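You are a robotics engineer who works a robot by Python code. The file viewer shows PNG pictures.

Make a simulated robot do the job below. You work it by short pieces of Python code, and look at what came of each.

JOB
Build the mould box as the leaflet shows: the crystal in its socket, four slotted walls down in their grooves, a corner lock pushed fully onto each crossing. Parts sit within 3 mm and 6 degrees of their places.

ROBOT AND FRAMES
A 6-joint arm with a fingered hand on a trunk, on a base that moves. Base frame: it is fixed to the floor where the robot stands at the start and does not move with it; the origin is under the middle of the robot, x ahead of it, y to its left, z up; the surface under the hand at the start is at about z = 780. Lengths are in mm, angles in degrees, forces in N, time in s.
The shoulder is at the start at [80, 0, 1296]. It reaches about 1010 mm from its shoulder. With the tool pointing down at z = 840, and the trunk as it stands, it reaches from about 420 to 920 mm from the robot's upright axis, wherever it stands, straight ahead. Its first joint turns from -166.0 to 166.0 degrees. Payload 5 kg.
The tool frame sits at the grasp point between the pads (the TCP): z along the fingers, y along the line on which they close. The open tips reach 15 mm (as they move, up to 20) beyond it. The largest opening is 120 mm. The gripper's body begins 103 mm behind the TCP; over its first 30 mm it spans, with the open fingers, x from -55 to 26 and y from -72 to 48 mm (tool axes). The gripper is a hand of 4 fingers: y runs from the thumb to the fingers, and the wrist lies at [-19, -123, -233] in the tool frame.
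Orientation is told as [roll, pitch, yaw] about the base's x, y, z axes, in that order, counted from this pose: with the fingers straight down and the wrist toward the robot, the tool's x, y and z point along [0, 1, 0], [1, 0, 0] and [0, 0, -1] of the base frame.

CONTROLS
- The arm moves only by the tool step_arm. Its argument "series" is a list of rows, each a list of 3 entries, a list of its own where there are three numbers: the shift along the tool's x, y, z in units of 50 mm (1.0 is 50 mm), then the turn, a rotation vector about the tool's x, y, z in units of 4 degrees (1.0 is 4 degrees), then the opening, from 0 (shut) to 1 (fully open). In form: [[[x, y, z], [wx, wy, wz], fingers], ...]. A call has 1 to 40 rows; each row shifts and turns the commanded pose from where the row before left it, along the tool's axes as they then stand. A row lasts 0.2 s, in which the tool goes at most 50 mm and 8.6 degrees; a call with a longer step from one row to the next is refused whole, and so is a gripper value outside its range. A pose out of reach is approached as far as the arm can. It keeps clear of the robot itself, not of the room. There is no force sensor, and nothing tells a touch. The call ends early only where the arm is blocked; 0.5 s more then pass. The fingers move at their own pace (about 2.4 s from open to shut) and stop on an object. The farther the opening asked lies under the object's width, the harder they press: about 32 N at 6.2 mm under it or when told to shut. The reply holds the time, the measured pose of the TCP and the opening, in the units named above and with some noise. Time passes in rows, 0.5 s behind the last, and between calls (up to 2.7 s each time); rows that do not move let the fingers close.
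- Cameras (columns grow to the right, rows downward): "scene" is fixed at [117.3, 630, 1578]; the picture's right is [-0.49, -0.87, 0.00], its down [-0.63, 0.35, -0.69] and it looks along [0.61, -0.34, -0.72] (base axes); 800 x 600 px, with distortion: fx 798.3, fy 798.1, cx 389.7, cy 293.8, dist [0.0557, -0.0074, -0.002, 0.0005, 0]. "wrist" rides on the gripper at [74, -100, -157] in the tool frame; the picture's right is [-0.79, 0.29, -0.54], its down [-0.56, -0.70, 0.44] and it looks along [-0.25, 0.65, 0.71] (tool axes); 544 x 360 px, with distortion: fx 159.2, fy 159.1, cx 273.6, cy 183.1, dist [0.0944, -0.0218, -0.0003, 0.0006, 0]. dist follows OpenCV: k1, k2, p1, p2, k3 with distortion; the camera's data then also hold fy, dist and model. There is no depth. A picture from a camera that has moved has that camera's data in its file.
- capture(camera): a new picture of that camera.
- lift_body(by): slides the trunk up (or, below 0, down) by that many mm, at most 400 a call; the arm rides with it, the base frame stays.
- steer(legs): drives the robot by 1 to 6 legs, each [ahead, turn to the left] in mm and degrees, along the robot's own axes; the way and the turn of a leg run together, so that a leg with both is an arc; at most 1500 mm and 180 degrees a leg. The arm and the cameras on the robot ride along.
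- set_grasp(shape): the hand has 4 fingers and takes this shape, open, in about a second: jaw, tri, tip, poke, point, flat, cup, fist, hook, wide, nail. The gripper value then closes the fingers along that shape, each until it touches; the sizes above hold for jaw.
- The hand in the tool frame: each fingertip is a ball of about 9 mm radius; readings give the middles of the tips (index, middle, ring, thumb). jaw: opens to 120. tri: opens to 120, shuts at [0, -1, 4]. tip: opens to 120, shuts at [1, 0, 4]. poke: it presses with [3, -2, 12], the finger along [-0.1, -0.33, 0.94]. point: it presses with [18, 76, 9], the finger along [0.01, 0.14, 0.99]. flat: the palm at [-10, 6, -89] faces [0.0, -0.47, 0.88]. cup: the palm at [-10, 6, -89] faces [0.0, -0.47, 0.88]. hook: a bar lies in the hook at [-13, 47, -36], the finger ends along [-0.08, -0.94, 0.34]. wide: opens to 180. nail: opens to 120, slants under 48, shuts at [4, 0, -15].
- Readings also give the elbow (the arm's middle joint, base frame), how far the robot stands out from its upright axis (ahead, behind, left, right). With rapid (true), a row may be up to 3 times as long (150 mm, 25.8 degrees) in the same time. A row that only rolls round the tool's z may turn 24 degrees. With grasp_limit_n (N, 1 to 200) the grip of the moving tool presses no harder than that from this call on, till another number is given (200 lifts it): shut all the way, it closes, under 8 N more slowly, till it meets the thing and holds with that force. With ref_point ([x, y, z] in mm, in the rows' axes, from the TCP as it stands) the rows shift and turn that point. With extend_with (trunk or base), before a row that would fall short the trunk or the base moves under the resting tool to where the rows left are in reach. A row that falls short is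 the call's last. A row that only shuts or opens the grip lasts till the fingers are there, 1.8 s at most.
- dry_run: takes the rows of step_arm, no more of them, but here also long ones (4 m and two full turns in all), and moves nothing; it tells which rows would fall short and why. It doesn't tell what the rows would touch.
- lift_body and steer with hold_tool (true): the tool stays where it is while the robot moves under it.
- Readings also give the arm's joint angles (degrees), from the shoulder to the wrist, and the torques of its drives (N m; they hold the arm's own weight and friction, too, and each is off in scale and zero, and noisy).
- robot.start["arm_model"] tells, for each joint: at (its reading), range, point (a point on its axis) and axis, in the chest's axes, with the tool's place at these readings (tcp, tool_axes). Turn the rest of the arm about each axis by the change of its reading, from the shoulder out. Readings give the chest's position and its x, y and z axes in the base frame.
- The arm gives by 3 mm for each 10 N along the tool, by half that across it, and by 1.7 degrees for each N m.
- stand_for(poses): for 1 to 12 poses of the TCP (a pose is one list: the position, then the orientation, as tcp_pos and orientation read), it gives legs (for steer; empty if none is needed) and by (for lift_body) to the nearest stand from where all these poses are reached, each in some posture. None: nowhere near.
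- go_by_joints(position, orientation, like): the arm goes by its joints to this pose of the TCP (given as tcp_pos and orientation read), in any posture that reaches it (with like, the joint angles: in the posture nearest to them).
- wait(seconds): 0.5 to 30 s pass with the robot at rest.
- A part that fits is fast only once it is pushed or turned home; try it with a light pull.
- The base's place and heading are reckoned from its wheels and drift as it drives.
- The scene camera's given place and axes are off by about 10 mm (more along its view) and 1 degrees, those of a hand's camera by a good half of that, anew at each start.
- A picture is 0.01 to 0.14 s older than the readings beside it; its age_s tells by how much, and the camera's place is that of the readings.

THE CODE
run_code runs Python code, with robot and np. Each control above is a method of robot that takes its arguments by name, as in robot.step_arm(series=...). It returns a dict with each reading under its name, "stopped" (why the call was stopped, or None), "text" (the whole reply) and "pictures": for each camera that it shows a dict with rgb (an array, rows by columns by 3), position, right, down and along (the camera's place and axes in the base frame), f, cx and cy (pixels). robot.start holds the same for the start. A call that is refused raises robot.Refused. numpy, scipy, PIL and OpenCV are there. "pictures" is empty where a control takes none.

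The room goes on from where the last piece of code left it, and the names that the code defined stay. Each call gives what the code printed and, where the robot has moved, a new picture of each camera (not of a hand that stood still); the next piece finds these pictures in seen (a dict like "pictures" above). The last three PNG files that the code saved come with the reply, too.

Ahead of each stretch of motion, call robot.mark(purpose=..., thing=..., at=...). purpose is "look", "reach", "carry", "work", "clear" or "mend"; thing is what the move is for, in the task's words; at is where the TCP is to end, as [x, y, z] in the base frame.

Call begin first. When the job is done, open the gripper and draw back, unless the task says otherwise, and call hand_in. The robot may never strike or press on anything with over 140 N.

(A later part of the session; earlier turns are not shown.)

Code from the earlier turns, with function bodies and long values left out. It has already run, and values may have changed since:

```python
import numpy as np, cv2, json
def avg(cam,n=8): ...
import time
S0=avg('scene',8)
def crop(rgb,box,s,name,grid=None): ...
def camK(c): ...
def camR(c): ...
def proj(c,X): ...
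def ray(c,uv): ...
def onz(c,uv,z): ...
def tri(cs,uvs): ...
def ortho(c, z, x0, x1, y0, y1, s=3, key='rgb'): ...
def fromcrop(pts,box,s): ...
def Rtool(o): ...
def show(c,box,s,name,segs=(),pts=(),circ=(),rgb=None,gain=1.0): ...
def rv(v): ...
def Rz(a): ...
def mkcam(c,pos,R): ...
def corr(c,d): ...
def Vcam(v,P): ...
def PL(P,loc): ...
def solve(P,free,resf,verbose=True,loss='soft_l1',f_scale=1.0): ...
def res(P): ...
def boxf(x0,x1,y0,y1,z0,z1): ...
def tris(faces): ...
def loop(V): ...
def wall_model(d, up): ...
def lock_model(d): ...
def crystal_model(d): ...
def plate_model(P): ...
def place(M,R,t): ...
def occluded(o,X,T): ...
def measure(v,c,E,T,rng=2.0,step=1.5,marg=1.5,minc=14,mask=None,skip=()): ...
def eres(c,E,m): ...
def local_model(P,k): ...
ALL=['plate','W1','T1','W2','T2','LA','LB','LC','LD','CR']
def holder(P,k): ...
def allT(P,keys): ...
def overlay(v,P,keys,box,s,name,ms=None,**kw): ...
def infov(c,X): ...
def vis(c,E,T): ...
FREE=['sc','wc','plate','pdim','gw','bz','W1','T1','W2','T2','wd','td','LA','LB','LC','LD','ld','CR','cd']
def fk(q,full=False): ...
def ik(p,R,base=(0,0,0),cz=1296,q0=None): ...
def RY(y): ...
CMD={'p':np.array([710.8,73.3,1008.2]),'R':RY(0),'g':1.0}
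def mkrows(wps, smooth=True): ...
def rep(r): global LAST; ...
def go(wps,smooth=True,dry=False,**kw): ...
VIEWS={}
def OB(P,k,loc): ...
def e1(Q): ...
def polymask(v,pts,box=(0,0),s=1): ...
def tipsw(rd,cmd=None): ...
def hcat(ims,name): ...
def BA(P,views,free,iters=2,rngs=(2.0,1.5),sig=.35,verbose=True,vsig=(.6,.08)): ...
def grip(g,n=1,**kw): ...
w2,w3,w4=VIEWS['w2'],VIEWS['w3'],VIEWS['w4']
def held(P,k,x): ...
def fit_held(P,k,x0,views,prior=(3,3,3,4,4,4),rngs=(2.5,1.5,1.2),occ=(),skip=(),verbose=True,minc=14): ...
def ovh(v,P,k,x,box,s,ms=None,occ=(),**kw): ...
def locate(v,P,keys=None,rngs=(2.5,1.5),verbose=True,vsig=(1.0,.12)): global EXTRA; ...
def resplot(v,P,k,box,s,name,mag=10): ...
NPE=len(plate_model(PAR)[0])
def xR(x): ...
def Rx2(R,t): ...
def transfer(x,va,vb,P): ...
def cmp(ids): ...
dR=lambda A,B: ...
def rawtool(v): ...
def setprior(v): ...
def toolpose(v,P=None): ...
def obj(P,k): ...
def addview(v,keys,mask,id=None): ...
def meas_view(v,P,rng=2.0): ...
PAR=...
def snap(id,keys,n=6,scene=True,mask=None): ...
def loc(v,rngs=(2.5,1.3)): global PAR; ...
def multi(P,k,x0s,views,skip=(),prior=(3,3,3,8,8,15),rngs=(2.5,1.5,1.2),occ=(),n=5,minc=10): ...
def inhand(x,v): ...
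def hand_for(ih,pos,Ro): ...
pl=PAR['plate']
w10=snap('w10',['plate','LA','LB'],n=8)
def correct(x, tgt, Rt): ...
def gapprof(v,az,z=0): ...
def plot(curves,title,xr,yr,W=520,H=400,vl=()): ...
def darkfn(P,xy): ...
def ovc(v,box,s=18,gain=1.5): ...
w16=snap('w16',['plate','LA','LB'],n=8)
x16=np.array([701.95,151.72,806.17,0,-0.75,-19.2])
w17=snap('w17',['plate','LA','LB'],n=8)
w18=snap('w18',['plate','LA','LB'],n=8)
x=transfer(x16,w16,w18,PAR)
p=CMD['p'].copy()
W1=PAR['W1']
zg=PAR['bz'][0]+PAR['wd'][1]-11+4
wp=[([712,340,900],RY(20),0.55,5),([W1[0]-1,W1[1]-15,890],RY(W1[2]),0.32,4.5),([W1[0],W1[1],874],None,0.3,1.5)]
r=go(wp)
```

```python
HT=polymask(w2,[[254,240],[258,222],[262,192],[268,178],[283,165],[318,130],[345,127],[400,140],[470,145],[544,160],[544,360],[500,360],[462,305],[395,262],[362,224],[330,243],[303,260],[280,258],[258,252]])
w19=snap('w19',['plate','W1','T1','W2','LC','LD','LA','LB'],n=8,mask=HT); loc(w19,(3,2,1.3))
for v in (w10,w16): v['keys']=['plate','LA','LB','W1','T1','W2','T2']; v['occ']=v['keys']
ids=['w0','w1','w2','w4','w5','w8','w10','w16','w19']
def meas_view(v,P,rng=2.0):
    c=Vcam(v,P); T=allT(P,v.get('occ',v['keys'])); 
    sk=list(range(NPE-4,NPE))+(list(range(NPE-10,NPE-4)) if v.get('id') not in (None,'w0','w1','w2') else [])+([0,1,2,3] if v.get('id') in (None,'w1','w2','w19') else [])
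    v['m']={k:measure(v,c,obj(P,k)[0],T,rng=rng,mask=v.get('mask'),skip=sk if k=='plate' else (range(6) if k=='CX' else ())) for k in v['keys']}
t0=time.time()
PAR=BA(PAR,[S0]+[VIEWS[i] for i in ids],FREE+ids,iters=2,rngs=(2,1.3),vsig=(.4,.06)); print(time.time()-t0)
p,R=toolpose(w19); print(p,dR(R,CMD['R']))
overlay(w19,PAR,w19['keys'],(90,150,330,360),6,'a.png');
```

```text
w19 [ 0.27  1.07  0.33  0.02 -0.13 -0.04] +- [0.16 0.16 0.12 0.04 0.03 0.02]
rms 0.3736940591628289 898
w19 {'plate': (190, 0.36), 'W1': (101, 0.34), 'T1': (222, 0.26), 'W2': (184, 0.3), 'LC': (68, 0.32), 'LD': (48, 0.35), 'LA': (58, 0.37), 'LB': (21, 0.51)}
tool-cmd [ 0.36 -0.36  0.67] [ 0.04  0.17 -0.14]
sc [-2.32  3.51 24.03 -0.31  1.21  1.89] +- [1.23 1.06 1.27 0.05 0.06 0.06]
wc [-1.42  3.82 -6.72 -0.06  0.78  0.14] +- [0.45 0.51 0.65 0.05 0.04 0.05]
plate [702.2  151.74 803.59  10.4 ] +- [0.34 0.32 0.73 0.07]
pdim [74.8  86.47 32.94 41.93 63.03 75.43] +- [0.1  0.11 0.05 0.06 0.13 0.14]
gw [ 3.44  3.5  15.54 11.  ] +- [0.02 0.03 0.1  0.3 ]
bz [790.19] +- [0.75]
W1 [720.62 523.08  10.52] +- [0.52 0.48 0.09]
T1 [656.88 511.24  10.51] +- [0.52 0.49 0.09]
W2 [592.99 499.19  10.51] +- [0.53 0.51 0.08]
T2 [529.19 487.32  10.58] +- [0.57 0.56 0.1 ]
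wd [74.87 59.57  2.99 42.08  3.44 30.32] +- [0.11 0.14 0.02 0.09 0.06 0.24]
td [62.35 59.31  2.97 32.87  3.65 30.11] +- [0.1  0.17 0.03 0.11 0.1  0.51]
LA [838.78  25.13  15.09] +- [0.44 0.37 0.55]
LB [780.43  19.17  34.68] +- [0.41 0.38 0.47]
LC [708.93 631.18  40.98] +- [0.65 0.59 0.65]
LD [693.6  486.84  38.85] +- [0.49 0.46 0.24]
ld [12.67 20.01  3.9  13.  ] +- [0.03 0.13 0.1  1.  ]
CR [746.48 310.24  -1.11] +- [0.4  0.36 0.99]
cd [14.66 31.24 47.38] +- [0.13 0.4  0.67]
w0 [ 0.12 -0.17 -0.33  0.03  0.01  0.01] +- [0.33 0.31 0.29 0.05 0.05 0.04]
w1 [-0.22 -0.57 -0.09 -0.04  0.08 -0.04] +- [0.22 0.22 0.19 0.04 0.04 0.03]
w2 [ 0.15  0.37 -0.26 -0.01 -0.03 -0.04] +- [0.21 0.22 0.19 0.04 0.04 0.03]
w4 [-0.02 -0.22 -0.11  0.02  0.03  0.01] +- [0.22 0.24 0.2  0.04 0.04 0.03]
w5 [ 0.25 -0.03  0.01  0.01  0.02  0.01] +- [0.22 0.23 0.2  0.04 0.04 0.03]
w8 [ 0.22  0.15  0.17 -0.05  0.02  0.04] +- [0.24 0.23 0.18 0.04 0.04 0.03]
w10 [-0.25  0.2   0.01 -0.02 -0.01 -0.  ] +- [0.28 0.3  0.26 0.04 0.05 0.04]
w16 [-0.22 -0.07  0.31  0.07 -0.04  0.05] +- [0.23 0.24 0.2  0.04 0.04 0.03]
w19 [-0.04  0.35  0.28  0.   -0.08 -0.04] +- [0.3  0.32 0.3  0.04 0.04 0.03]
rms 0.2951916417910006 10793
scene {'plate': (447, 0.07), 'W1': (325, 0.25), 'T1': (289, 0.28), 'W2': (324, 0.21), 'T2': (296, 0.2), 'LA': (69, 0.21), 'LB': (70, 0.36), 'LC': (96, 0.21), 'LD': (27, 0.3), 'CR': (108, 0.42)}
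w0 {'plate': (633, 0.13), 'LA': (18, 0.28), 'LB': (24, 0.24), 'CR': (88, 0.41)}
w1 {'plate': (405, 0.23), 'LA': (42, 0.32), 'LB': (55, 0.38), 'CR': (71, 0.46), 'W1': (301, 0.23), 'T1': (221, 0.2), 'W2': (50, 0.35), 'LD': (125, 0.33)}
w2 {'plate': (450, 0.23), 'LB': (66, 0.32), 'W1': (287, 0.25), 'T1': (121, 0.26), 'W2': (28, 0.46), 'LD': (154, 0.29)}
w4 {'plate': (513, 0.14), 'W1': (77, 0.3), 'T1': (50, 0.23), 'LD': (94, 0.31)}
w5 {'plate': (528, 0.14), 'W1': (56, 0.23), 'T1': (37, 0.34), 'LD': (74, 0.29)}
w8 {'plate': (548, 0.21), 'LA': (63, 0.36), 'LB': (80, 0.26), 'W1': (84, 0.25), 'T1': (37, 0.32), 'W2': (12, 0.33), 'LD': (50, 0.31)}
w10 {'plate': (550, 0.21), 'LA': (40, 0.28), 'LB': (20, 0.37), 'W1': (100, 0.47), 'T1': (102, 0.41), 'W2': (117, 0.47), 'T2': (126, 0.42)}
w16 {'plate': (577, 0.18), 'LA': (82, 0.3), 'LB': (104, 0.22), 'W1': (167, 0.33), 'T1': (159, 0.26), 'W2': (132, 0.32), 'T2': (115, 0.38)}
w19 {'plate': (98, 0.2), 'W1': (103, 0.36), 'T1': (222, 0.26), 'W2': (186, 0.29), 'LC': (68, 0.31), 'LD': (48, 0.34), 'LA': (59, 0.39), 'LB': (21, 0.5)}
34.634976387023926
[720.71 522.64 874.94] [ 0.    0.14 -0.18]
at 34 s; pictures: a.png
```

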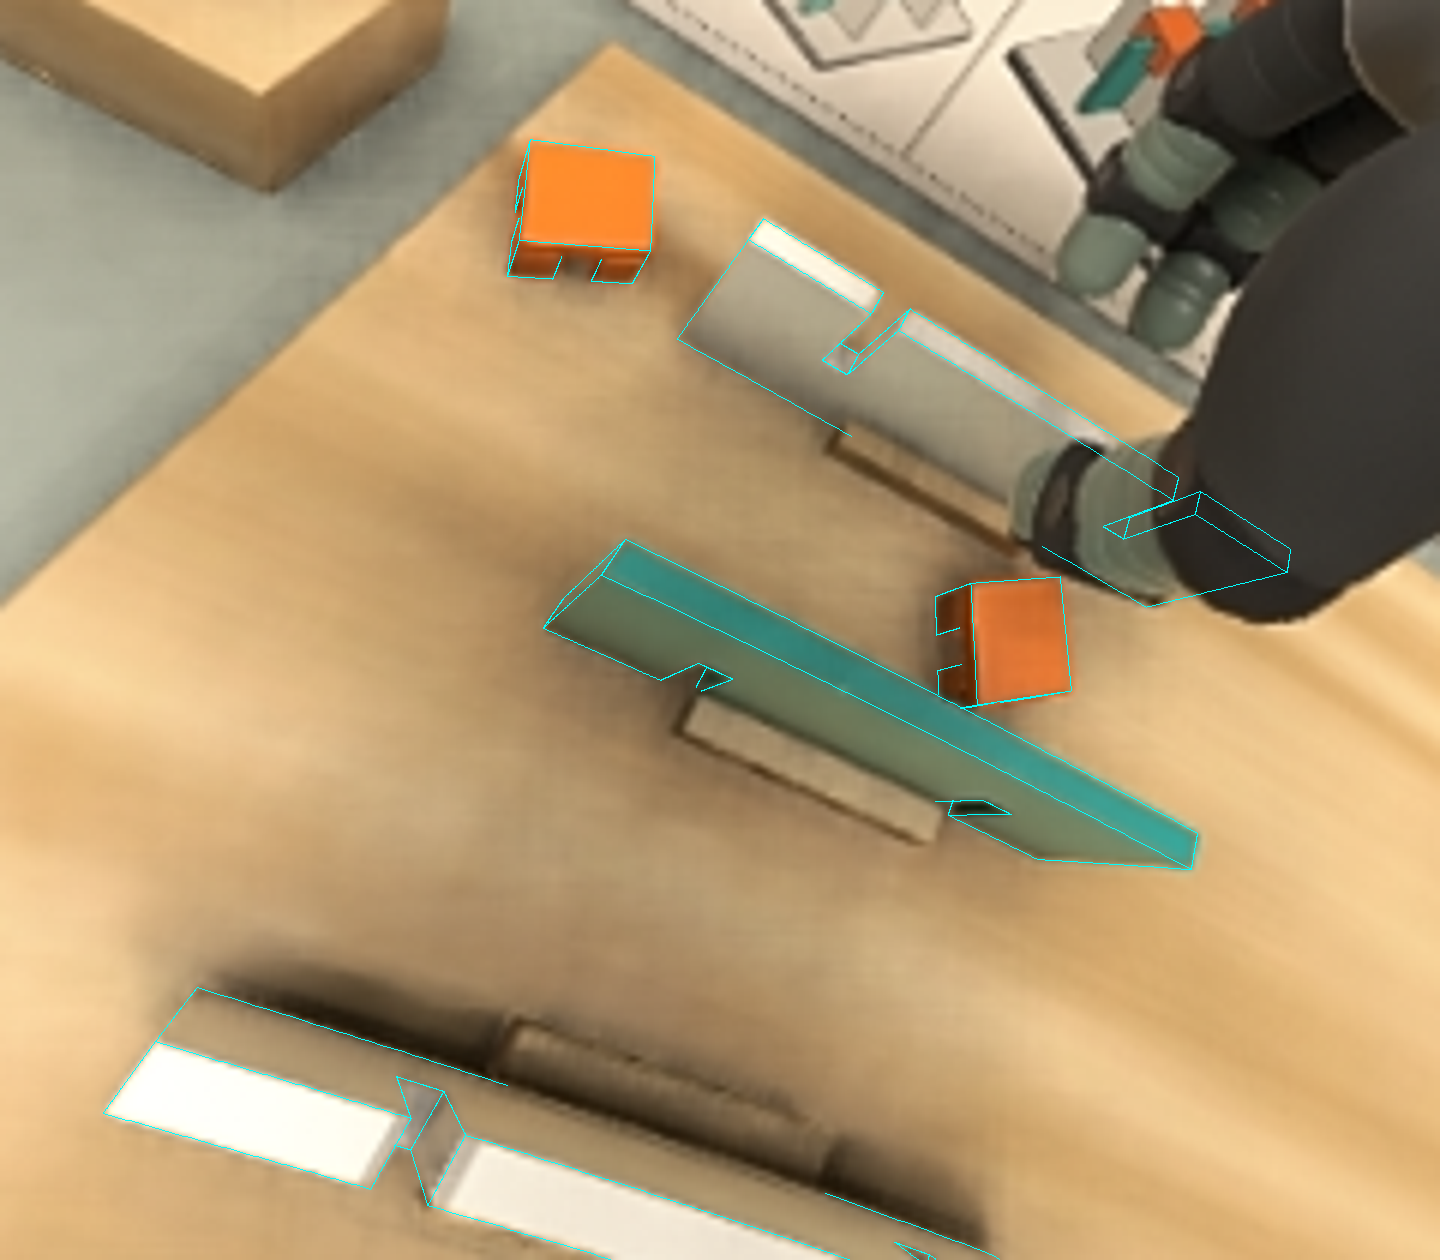

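```python
def wallgrasp(k,dz=11):
    w=PAR[k]; H=PAR['wd' if k[0]=='W' else 'td'][1]
    return np.r_[w[:2],PAR['bz'][0]+H-dz+4.3]+Rz(w[2])@[0.8,0,0],RY(w[2])
p,R=wallgrasp('W1'); print(p)
r=go([(p+[0,0,12],R,0.22,1.5),(p,None,0.16,1.5)])
r=grip(0.0,n=2,grasp_limit_n=20)
HC=polymask(w2,[[256,238],[256,218],[268,196],[283,172],[318,130],[345,127],[400,140],[470,145],[544,160],[544,360],[500,360],[462,305],[395,262],[362,224],[330,243],[303,256],[280,252],[260,246]])
w20=snap('w20',['T1','W2','LC','LD','plate'],n=8,mask=HC); w20['occ']=ALL[:-1]; loc(w20)
a=overlay(w20,PAR,['W1','T1'],(180,150,320,280),6,None,gain=1.3)
b=overlay(w20['S'],PAR,['W1','T1'],(130,320,270,450),6,None,gain=1.3); hcat([a,b],'a.png')
```

```text
[721.41 523.23 843.05]
t 35.2 stopped None tcp [720.9, 524.7, 842.7] [0.1, 0.1, 10.4] err [-0.51  1.47 -0.35] [ 0.08  0.12 -0.12] width 20.9
   tips [[11.1, 20.6, 5.3], [-10.9, 19.6, 4.5], [-33.0, -7.9, -64.2], [-0.4, -19.1, 3.0]] q [-42.6, 61.5, 0.0, 25.2, -22.5, -56.4, 39.7] tau [-0.28, 33.09, 2.2, 8.21, -0.7, 0.93, -0.02] chest [0.6, -0.2, 1296.8]
t 37.1 stopped None tcp [722.0, 524.0, 843.3] [0.1, 0.0, 10.4] err [0.59 0.77 0.25] [ 0.1   0.02 -0.12] width 0.1
   tips [[10.8, 8.7, 4.5], [-11.0, 9.0, 5.4], [-33.0, -6.9, -75.6], [0.0, -9.6, 4.3]] q [-42.6, 61.1, 0.0, 25.9, -22.5, -56.6, 39.6] tau [0.47, 33.62, 1.85, 7.76, -0.65, 0.76, -0.11] chest [0.7, -0.2, 1296.8]
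w20 [-0.93  0.4   0.33 -0.1   0.    0.04] +- [0.14 0.14 0.11 0.04 0.03 0.03]
rms 0.3629366607037873 691
w20 {'T1': (255, 0.25), 'W2': (145, 0.34), 'LC': (81, 0.32), 'LD': (47, 0.29), 'plate': (157, 0.35)}
tool-cmd [0.04 0.65 0.03] [-0.    0.11 -0.14]
at 37 s; pictures: scene, wrist, a.png
```

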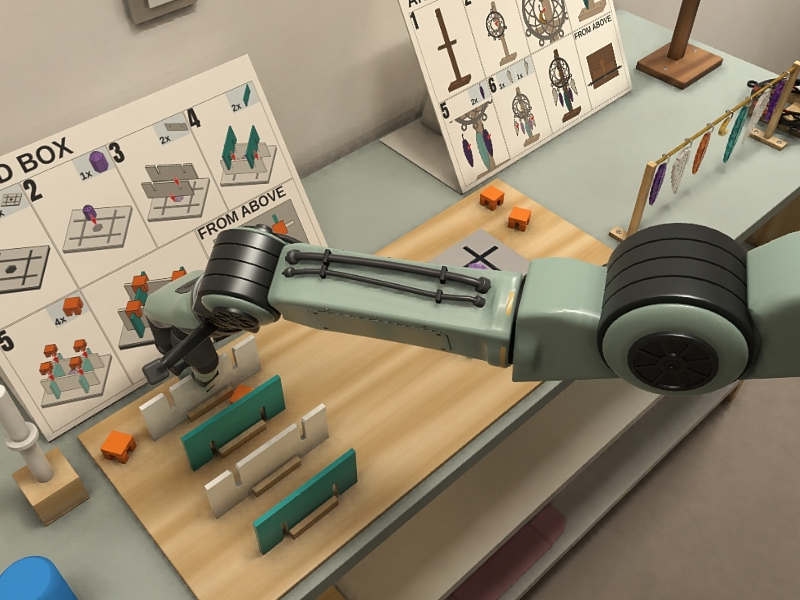

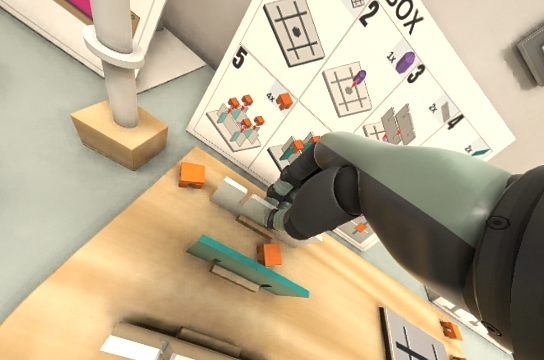

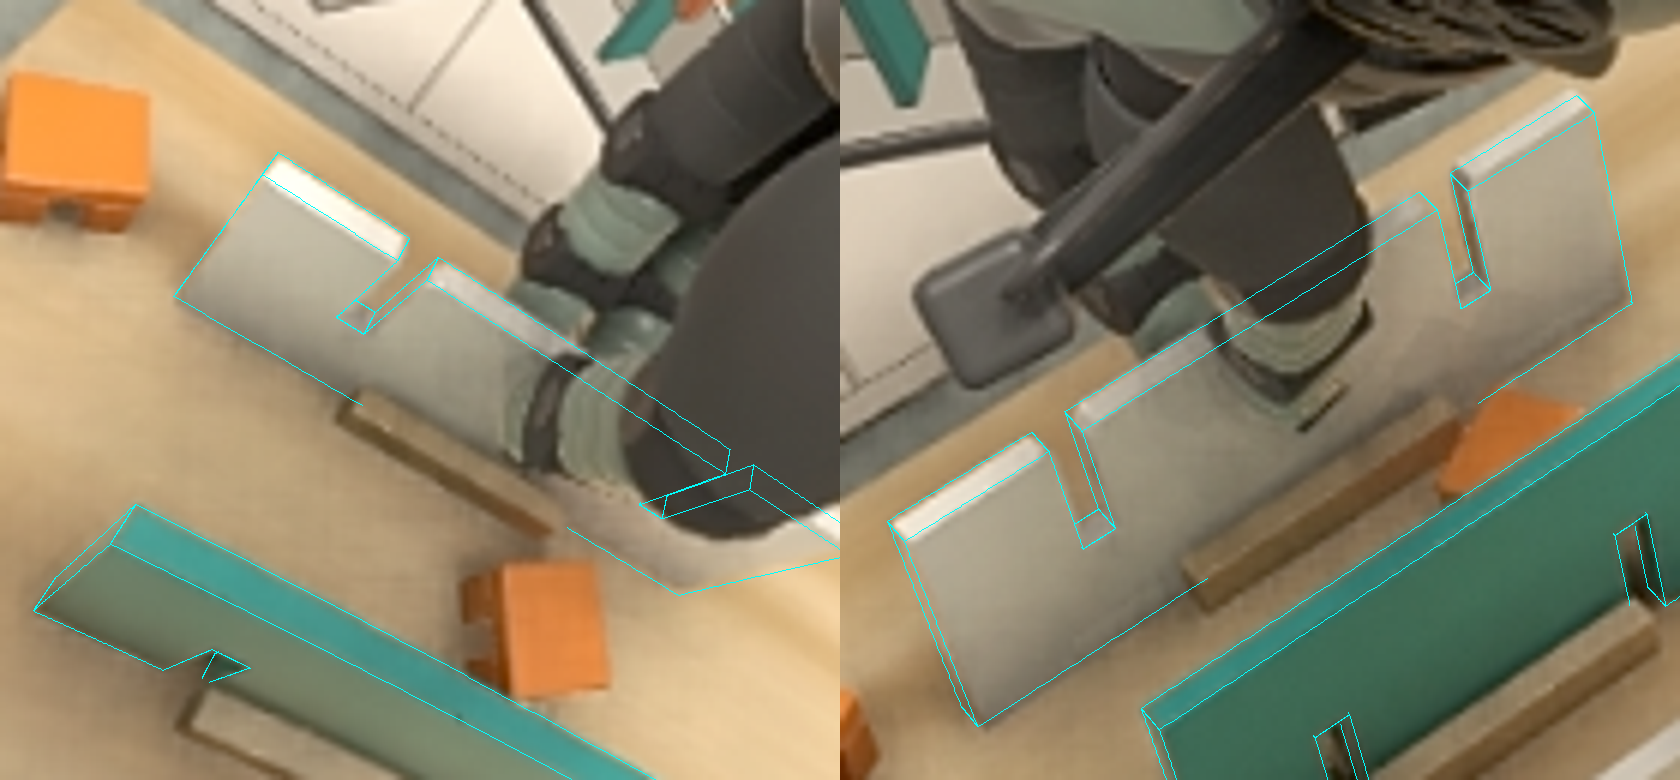

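```python
pl=PAR['plate']
def rest(k): return np.array([PAR[k][0],PAR[k][1],PAR['bz'][0],0,0,PAR[k][2]])
ih=inhand(rest('W1'),w20); print(ih[0])
tg=PL(PAR,[[PAR['pdim'][2],0,0]])[0]; print(tg)
p,R=hand_for(ih,tg+[0,0,6.5],Rz(pl[3]))
robot.mark(purpose='carry',thing='white wall',at=(p-[0,0,9.5]).round(1).tolist())
p0=CMD['p'].copy()
wp=[(p0+[0,0,14],None,None,1.3),(p0+[1,-6,36],None,None,1.2),(p0+[5,-60,42],None,None,1.5),(p+[0,40,20],R,None,6.5),(p+[0,2,9],None,None,1.7),(p,None,None,1.3)]
go(wp,dry=True); r=go(wp)
PAR['CS']=np.array([pl[0],pl[1],pl[2]-3,0,0,pl[3]-30])
_obj2=obj
def obj(P,k):
    if k=='CS': return held(P,'CR',P['CS'])
    if k[0]=='@': return held(P,k[1:],P[k])
    return _obj2(P,k)
x=Rx2(CMD['R']@ih[1],CMD['p']+CMD['R']@ih[0]); PAR['@W1']=x
w21=snap('w21',['plate'],n=8,mask=HC); w21['occ']=['plate','CS','@W1']; loc(w21)
x=transfer(rest('W1'),w20,w21,PAR); PAR['@W1']=x; print(x,tg)
a=overlay(w21,PAR,['plate','CS','@W1'],(170,160,330,330),5,None,gain=1.2)
b=overlay(w21['S'],PAR,['plate','CS','@W1'],(385,190,565,360),5,None,gain=1.2); hcat([a,b],'a.png')
```

```text
[-0.65 -0.86 52.9 ]
[734.6  157.69 803.59]
15 every row is in reach
fingertips at the last pose, as now bent (base frame): [[742.0, 171.0, 858.0], [747.0, 149.0, 858.0], [735.0, 125.0, 938.0], [726.0, 157.0, 859.0]]
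t 40.5 stopped None tcp [735.6, 158.0, 864.1] [0.2, 0.0, 10.5] err [ 0.17 -0.49  1.11] [ 0.2  -0.07  0.24] width 0.1
   tips [[10.8, 8.7, 4.5], [-11.8, 8.9, 4.7], [-33.3, -5.0, -77.1], [0.0, -9.6, 4.3]] q [-12.2, 30.0, 0.0, 89.6, -1.0, -82.8, 1.6] tau [0.01, 23.01, 2.1, 6.41, -0.27, 1.1, -0.08] chest [0.4, -0.4, 1296.8]
w21 [-0.27 -0.54 -0.85  0.03 -0.02  0.11] +- [0.25 0.21 0.16 0.05 0.05 0.04]
rms 0.37092369603823094 629
w21 {'plate': (623, 0.24)}
tool-cmd [0.37 0.29 2.14] [ 0.12 -0.01  0.15]
[734.99 158.08 812.23   0.11  -0.03  10.55] [734.6  157.69 803.59]
at 41 s; pictures: scene, wrist, a.png
```

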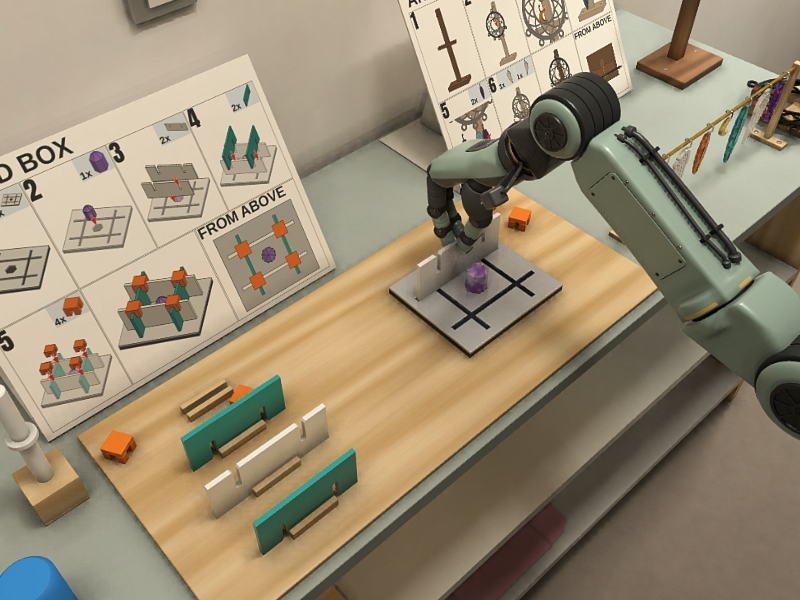

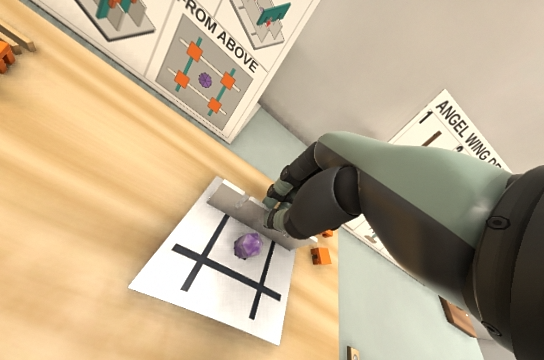

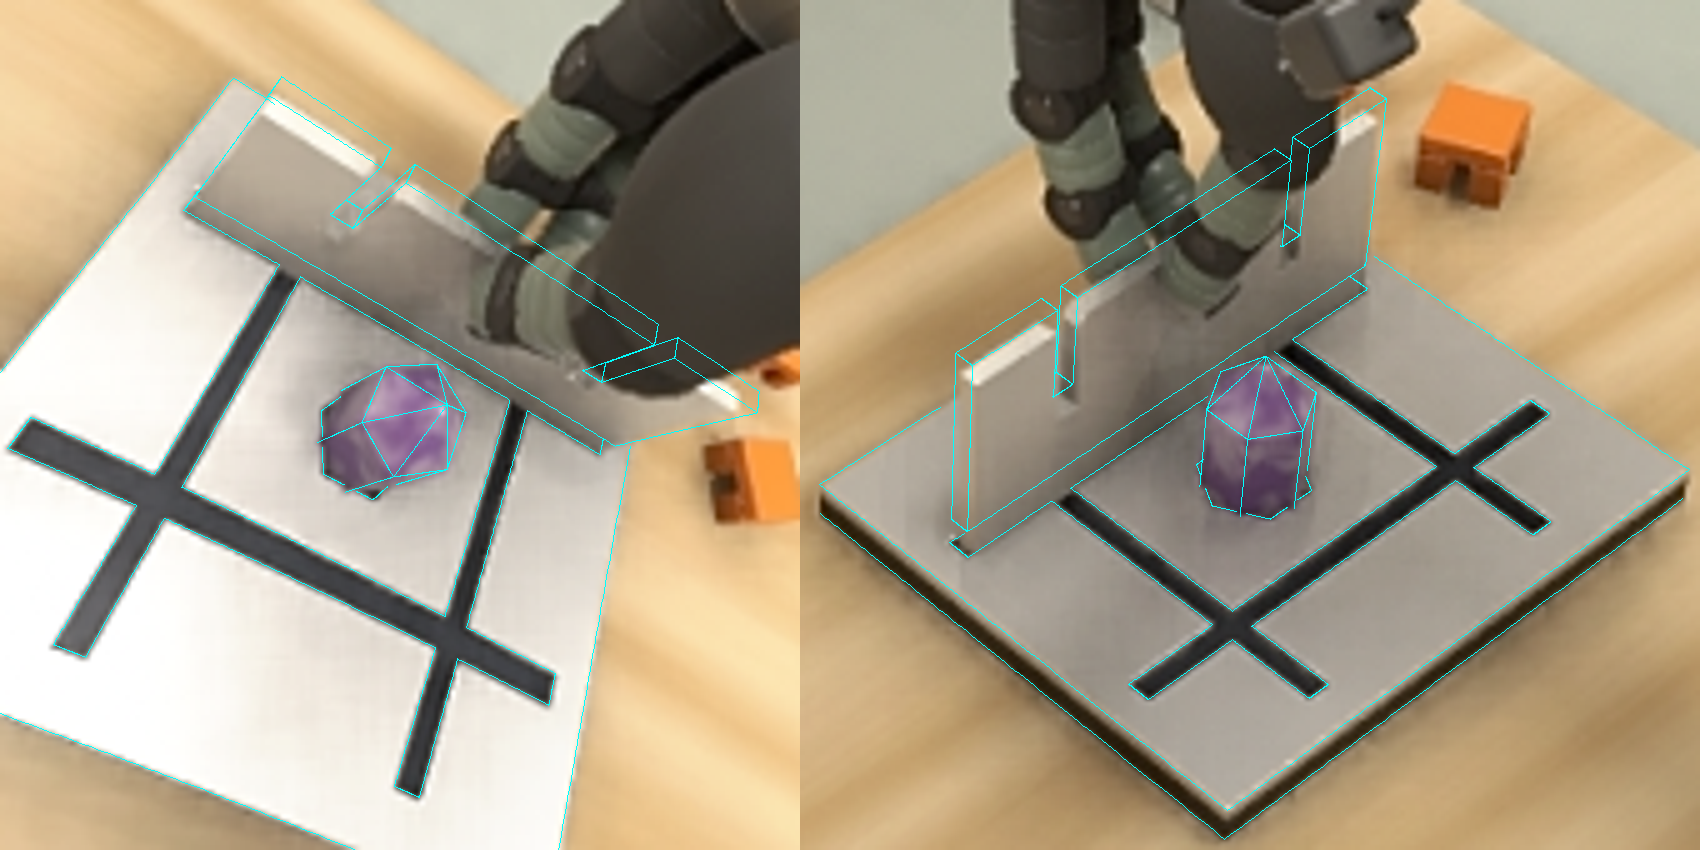

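```python
ms21=polymask(w21['S'],[[200,0],[640,0],[640,100],[540,110],[530,170],[480,200],[440,310],[400,325],[345,270],[290,285],[240,220]],(385,190),5)
x0=PAR['@W1'].copy()
xa=multi(PAR,'W1',[x0+d for d in ([0,0,-7,0,0,0],[-2,0,-5,0,0,0],[0,0,-8,0,1,0],[-1,0,-7,0,-1,0])],[(w21,HC),(w21['S'],ms21)],rngs=(3,2,1.2),prior=(4,4,5,3,4,3),occ=['CS'],n=4)
xa,ms=fit_held(PAR,'W1',xa,[(w21,HC),(w21['S'],ms21)],rngs=(1.2,),prior=(4,4,5,3,4,3),occ=['CS'],minc=10)
print(tg)
hcat([ovh(w21,PAR,'W1',xa,(195,165,330,260),7,ms[0],gain=1.2)],'a.png');hcat([ovh(w21['S'],PAR,'W1',xa,(405,200,515,310),9,ms[1],gain=1.2)],'b.png')
hcat([show(w21,(195,165,330,260),7,None),show(w21['S'],(405,200,515,310),7,None)],'c.png')
```

```text
(456.3, array([733.29, 157.92, 803.58,   1.2 ,   2.66,  11.64]))
(456.3, array([733.28, 157.93, 803.59,   1.2 ,   2.66,  11.64]))
(456.3, array([733.29, 157.92, 803.59,   1.2 ,   2.66,  11.64]))
(456.2, array([733.29, 157.92, 803.58,   1.2 ,   2.66,  11.64]))
x [733.29 157.92 803.58   1.21   2.66  11.64] +- [0.14 0.13 0.21 0.13 0.11 0.08]
rms 0.3625488135830596 530
[(216, 0.26), (308, 0.25)]
[734.6  157.69 803.59]
at 41 s; pictures: a.png, b.png, c.png
```

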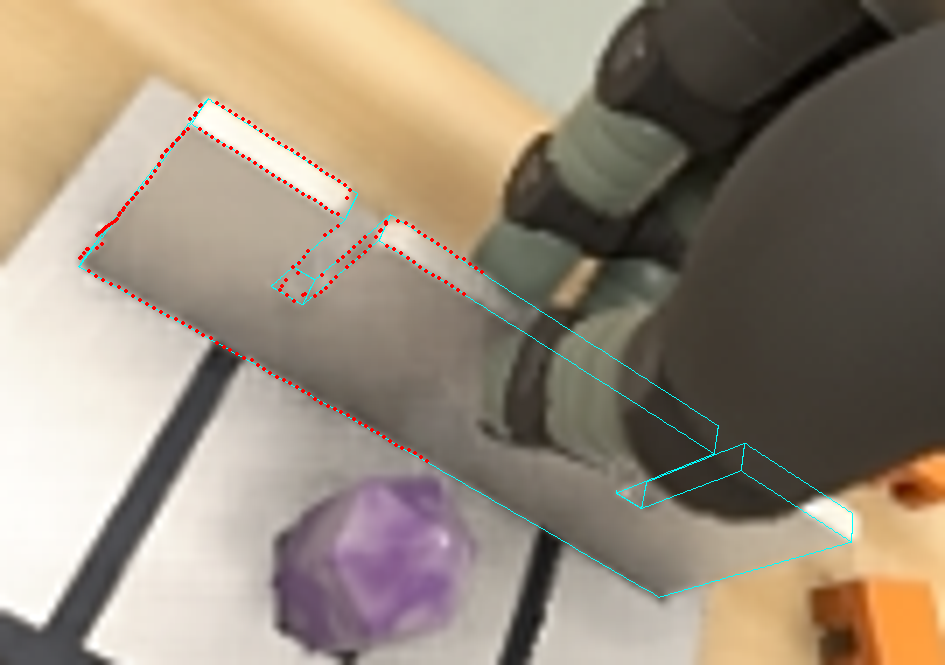

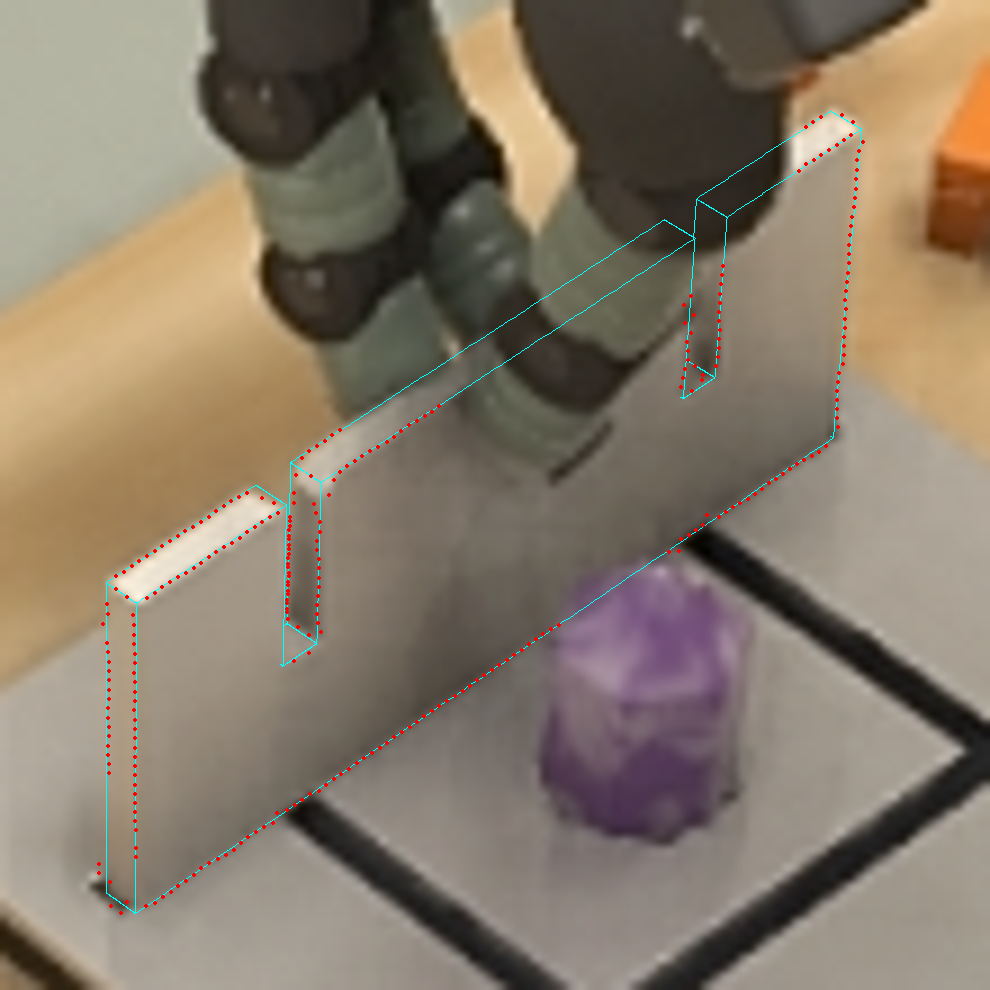

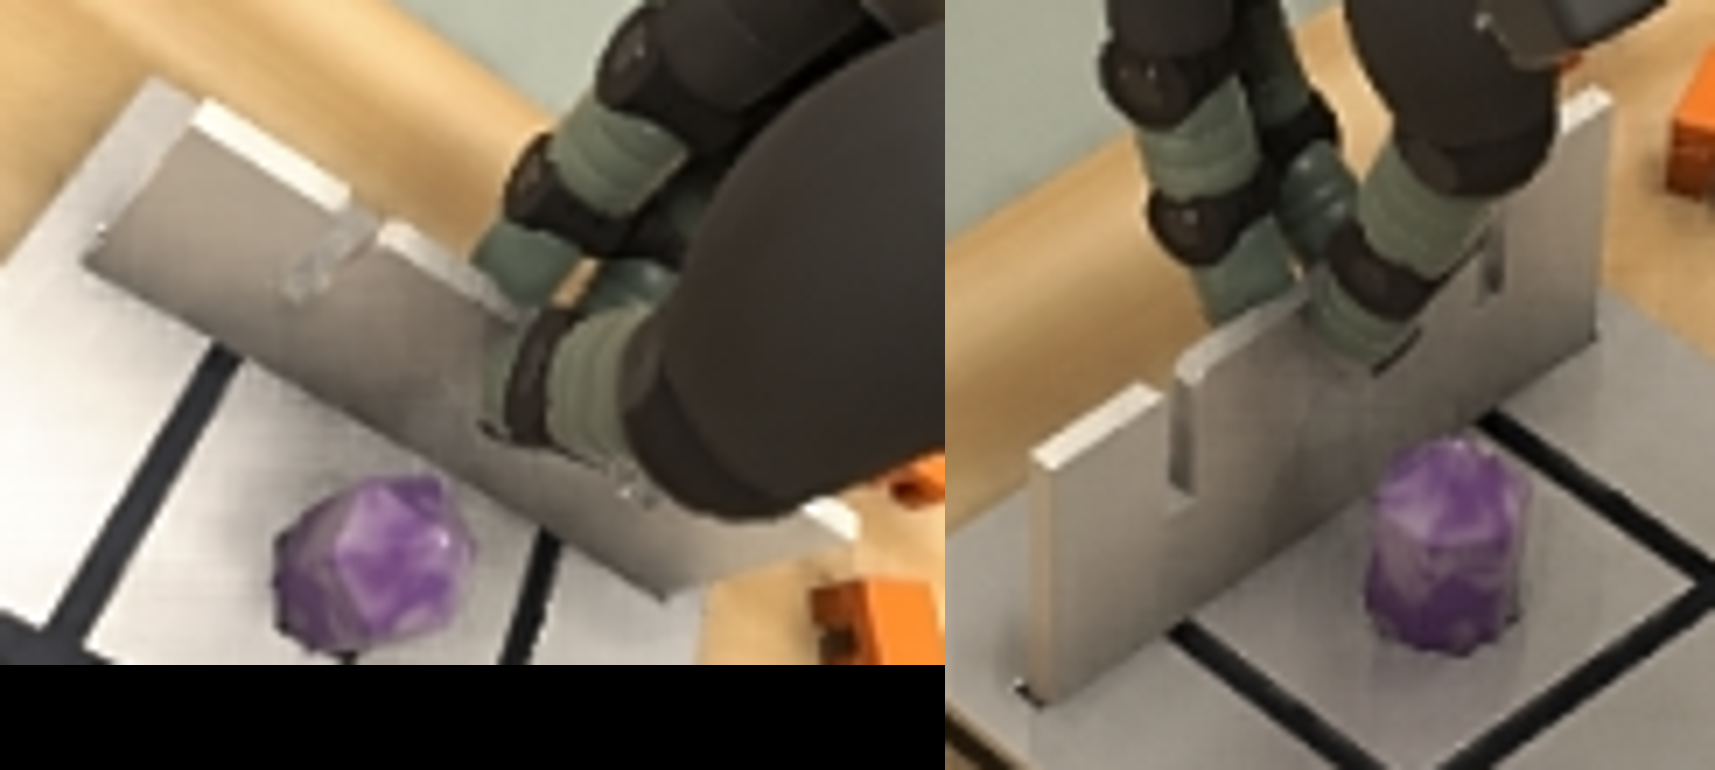

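```python
x21=xa.copy()
ih=inhand(x21,w21); print(ih[0])
p,R=hand_for(ih,tg+[0,0,0.7],Rz(pl[3])@rv([1.2,0,0])); print(p-CMD['p'],dR(R,CMD['R']))
r=go([(CMD['p']+[0,0,2.3],None,None,1),(p,R,None,2)])
def ends(x,tg,L,yaw):
    X=x[:3]+np.array([[0,L,0],[0,0,0],[0,-L,0]])@xR(x).T; return (X-tg)@Rz(yaw)-[[0,L,0],[0,0,0],[0,-L,0]]
def wallcheck(id,k,xprev,vprev,tg,yaw,occ,smask,wbox=(195,165,330,260),sbox=(405,200,515,310),keys=['plate'],wmask=None,n=6,rngs=(2.5,1.5,1.2),vv=None):
    wm=HC if wmask is None else wmask
    v=snap(id,list(keys),n=n,mask=wm) if vv is None else vv
    PAR['@'+k]=transfer(xprev,vprev,v,PAR); v['occ']=list(dict.fromkeys(['plate','@'+k]+list(occ)+list(keys))); loc(v)
    x0=transfer(xprev,vprev,v,PAR); print('carried',x0)
    x,ms=fit_held(PAR,k,x0,[(v,wm),(v['S'],smask)],rngs=rngs,prior=(3,3,4,3,3,3),occ=occ,minc=10)
    PAR['@'+k]=x; print('ends',ends(x,tg,PAR['wd' if k[0]=='W' else 'td'][0],yaw)); print('in hand',inhand(x,v)[0])
    hcat([ovh(v,PAR,k,x,wbox,7,ms[0],gain=1.2,occ=occ),ovh(v['S'],PAR,k,x,sbox,7,ms[1],gain=1.2,occ=occ)],'a.png')
    return v,x
w22,x22=wallcheck('w22','W1',x21,w21,tg,pl[3],['CS'],ms21)
```

```text
[-0.52 -2.55 61.56]
[-1.11 -0.51  2.91] [ 0.62 -2.63 -1.11]
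t 41.6 stopped None tcp [735.3, 156.9, 866.4] [0.0, -2.4, 9.3] err [ 0.98 -1.08  0.5 ] [-0.21  0.16  0.15] width 0.1
   tips [[11.8, 8.2, 5.2], [-11.8, 8.9, 4.7], [-33.3, -5.0, -77.1], [0.0, -9.6, 4.3]] q [-12.5, 28.2, 0.0, 92.0, -1.9, -80.9, 2.7] tau [0.88, 24.46, 2.27, 8.06, -0.04, 1.43, 0.05] chest [0.8, -0.4, 1296.8]
w22 [-0.57  0.01 -0.45 -0.01 -0.05  0.08] +- [0.24 0.21 0.15 0.05 0.05 0.04]
rms 0.28842991982488964 636
w22 {'plate': (630, 0.17)}
tool-cmd [0.21 0.02 0.14] [0.01 0.21 0.21]
carried [734.59 157.72 804.43   1.24   0.21  10.61]
x [734.02 157.94 803.4    1.65   1.41  11.67] +- [0.15 0.14 0.22 0.14 0.12 0.08]
rms 0.47751860261861095 537
[(222, 0.31), (309, 0.37)]
ends [[-2.16  0.3   1.96]
 [-0.53  0.35 -0.2 ]
 [ 1.1   0.39 -2.35]]
in hand [-0.22 -3.12 62.58]
at 42 s; pictures: scene, wrist, a.png
```

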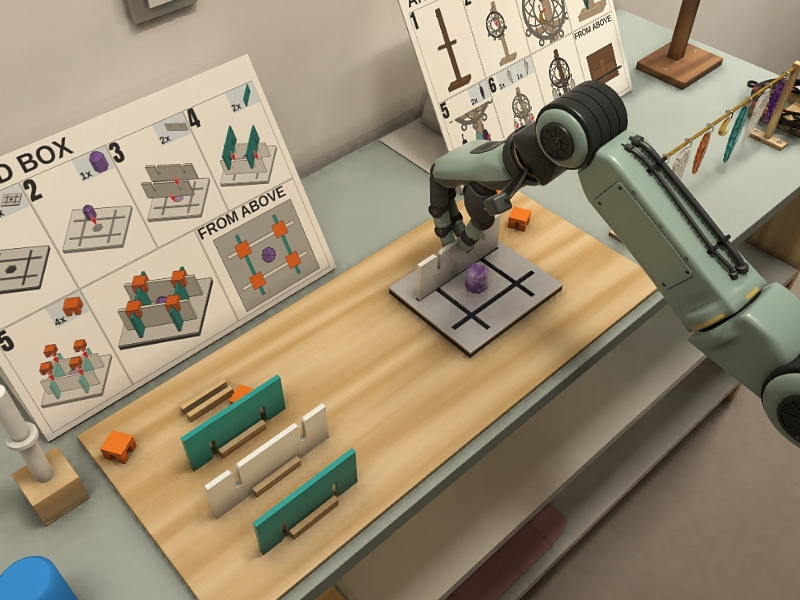

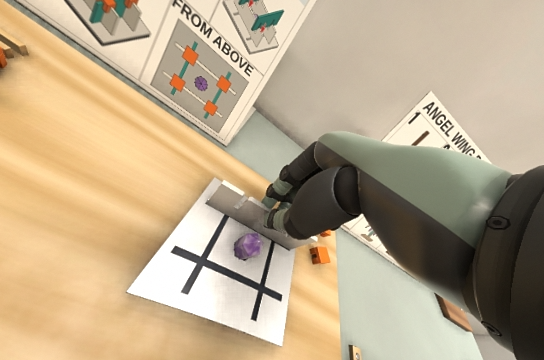

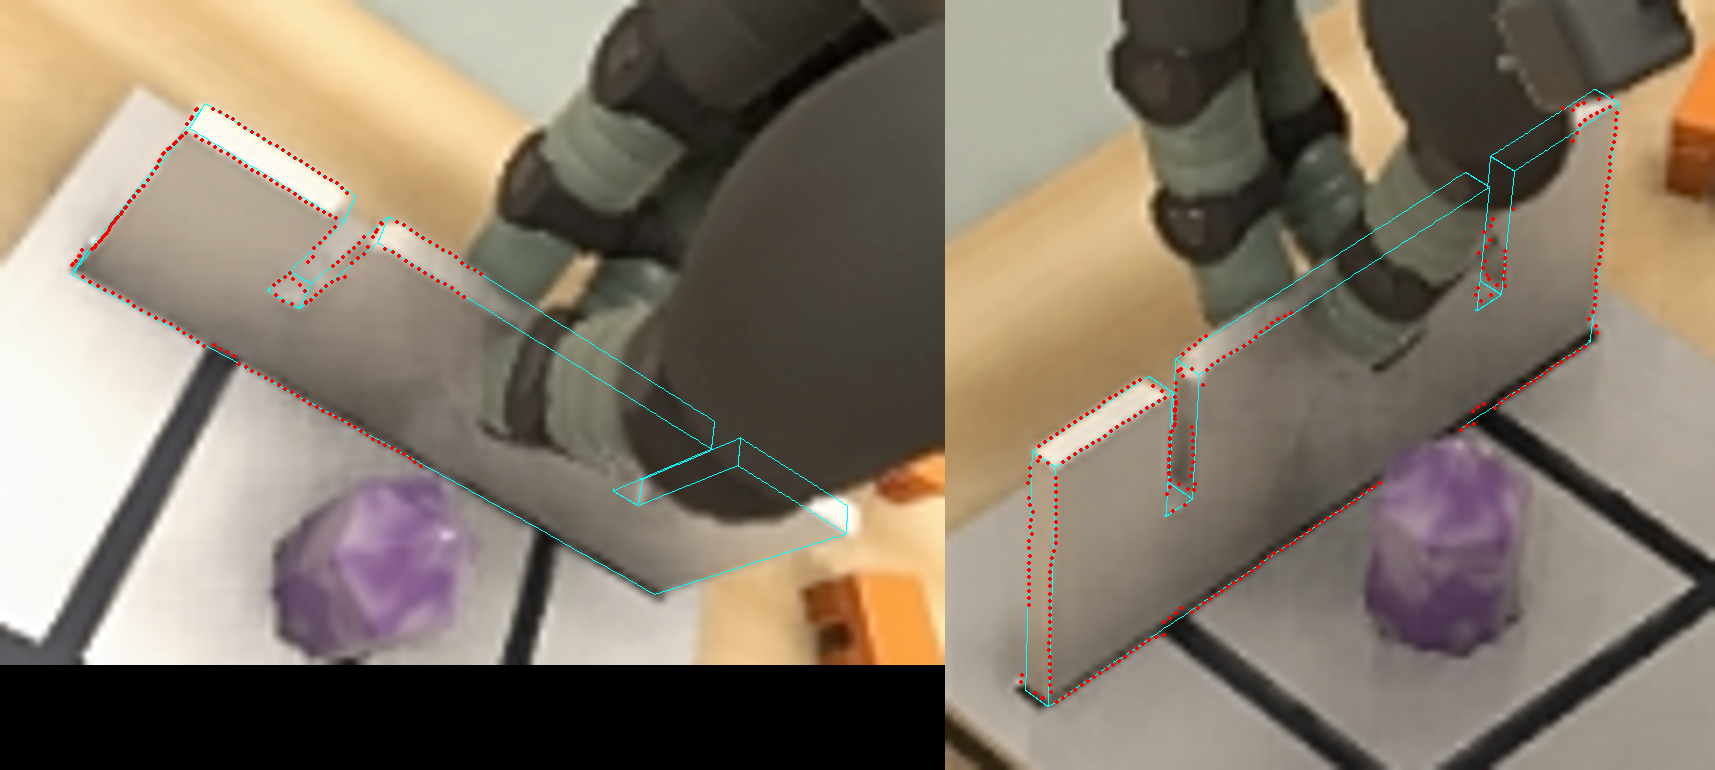

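```python
HW=polymask(w22,[[465,400],[470,340],[455,270],[490,190],[560,60],[600,-20],[945,-300],[2400,-300],[2400,1400],[1800,1400],[945,460],[830,505],[770,535],[700,530],[640,485],[590,478],[500,455]],(195,165),7)
ms22=polymask(w22['S'],[[170,0],[760,0],[760,70],[620,130],[630,190],[545,240],[530,300],[440,385],[400,370],[340,325],[255,345],[200,230]],(405,200),7)
BOT={'W':[0,12,24,25],'T':[2,6,10,14,18,22,26,27,30,31,34,35]}
for v,xx,sm in((w21,x21,ms21),(w22,x22,ms22)):
  for sk in ([],BOT['W']):
    x,ms=fit_held(PAR,'W1',xx,[(v,HW),(v['S'],sm)],rngs=(2,1.5,1.2),prior=(3,3,4,3,3,3),occ=['CS'],minc=10,skip=sk); print('ends',ends(x,tg,PAR['wd'][0],pl[3]).ravel(),inhand(x,v)[0])
hcat([ovh(w22,PAR,'W1',x,(195,165,330,260),7,ms[0],gain=1.2),ovh(w22['S'],PAR,'W1',x,(405,200,515,310),7,ms[1],gain=1.2)],'a.png')
hcat([show(w22,(195,165,330,260),7,None),show(w22['S'],(405,200,515,310),7,None)],'c.png')
```

```text
x [733.22 157.89 803.65   1.16   2.69  11.6 ] +- [0.13 0.12 0.2  0.12 0.11 0.07]
rms 0.37113906131738966 608
[(294, 0.27), (308, 0.24)]
ends [-2.85  0.41  1.56 -1.33  0.44  0.05  0.2   0.47 -1.45] [-0.54 -2.63 61.49]
x [733.26 157.84 803.85   1.06   2.59  11.63] +- [0.26 0.13 0.26 0.14 0.32 0.07]
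rms 0.3854920732187505 433
[(199, 0.29), (228, 0.25)]
ends [-2.86  0.36  1.65 -1.3   0.39  0.26  0.27  0.42 -1.12] [-0.59 -2.6  61.29]
x [733.89 157.92 803.41   1.64   1.44  11.57] +- [0.14 0.13 0.22 0.13 0.12 0.07]
rms 0.47254093013673076 581
[(293, 0.33), (282, 0.35)]
ends [-2.15  0.31  1.97 -0.66  0.35 -0.18  0.83  0.4  -2.32] [-0.21 -3.25 62.55]
x [734.67 157.63 804.49   1.01   0.41  11.6 ] +- [0.25 0.14 0.3  0.17 0.32 0.08]
rms 0.43066554067604945 395
[(195, 0.31), (194, 0.29)]
ends [-1.51 -0.1   2.22  0.05 -0.07  0.9   1.61 -0.05 -0.42] [-0.62 -2.49 61.5 ]
at 42 s; pictures: a.png, c.png
```

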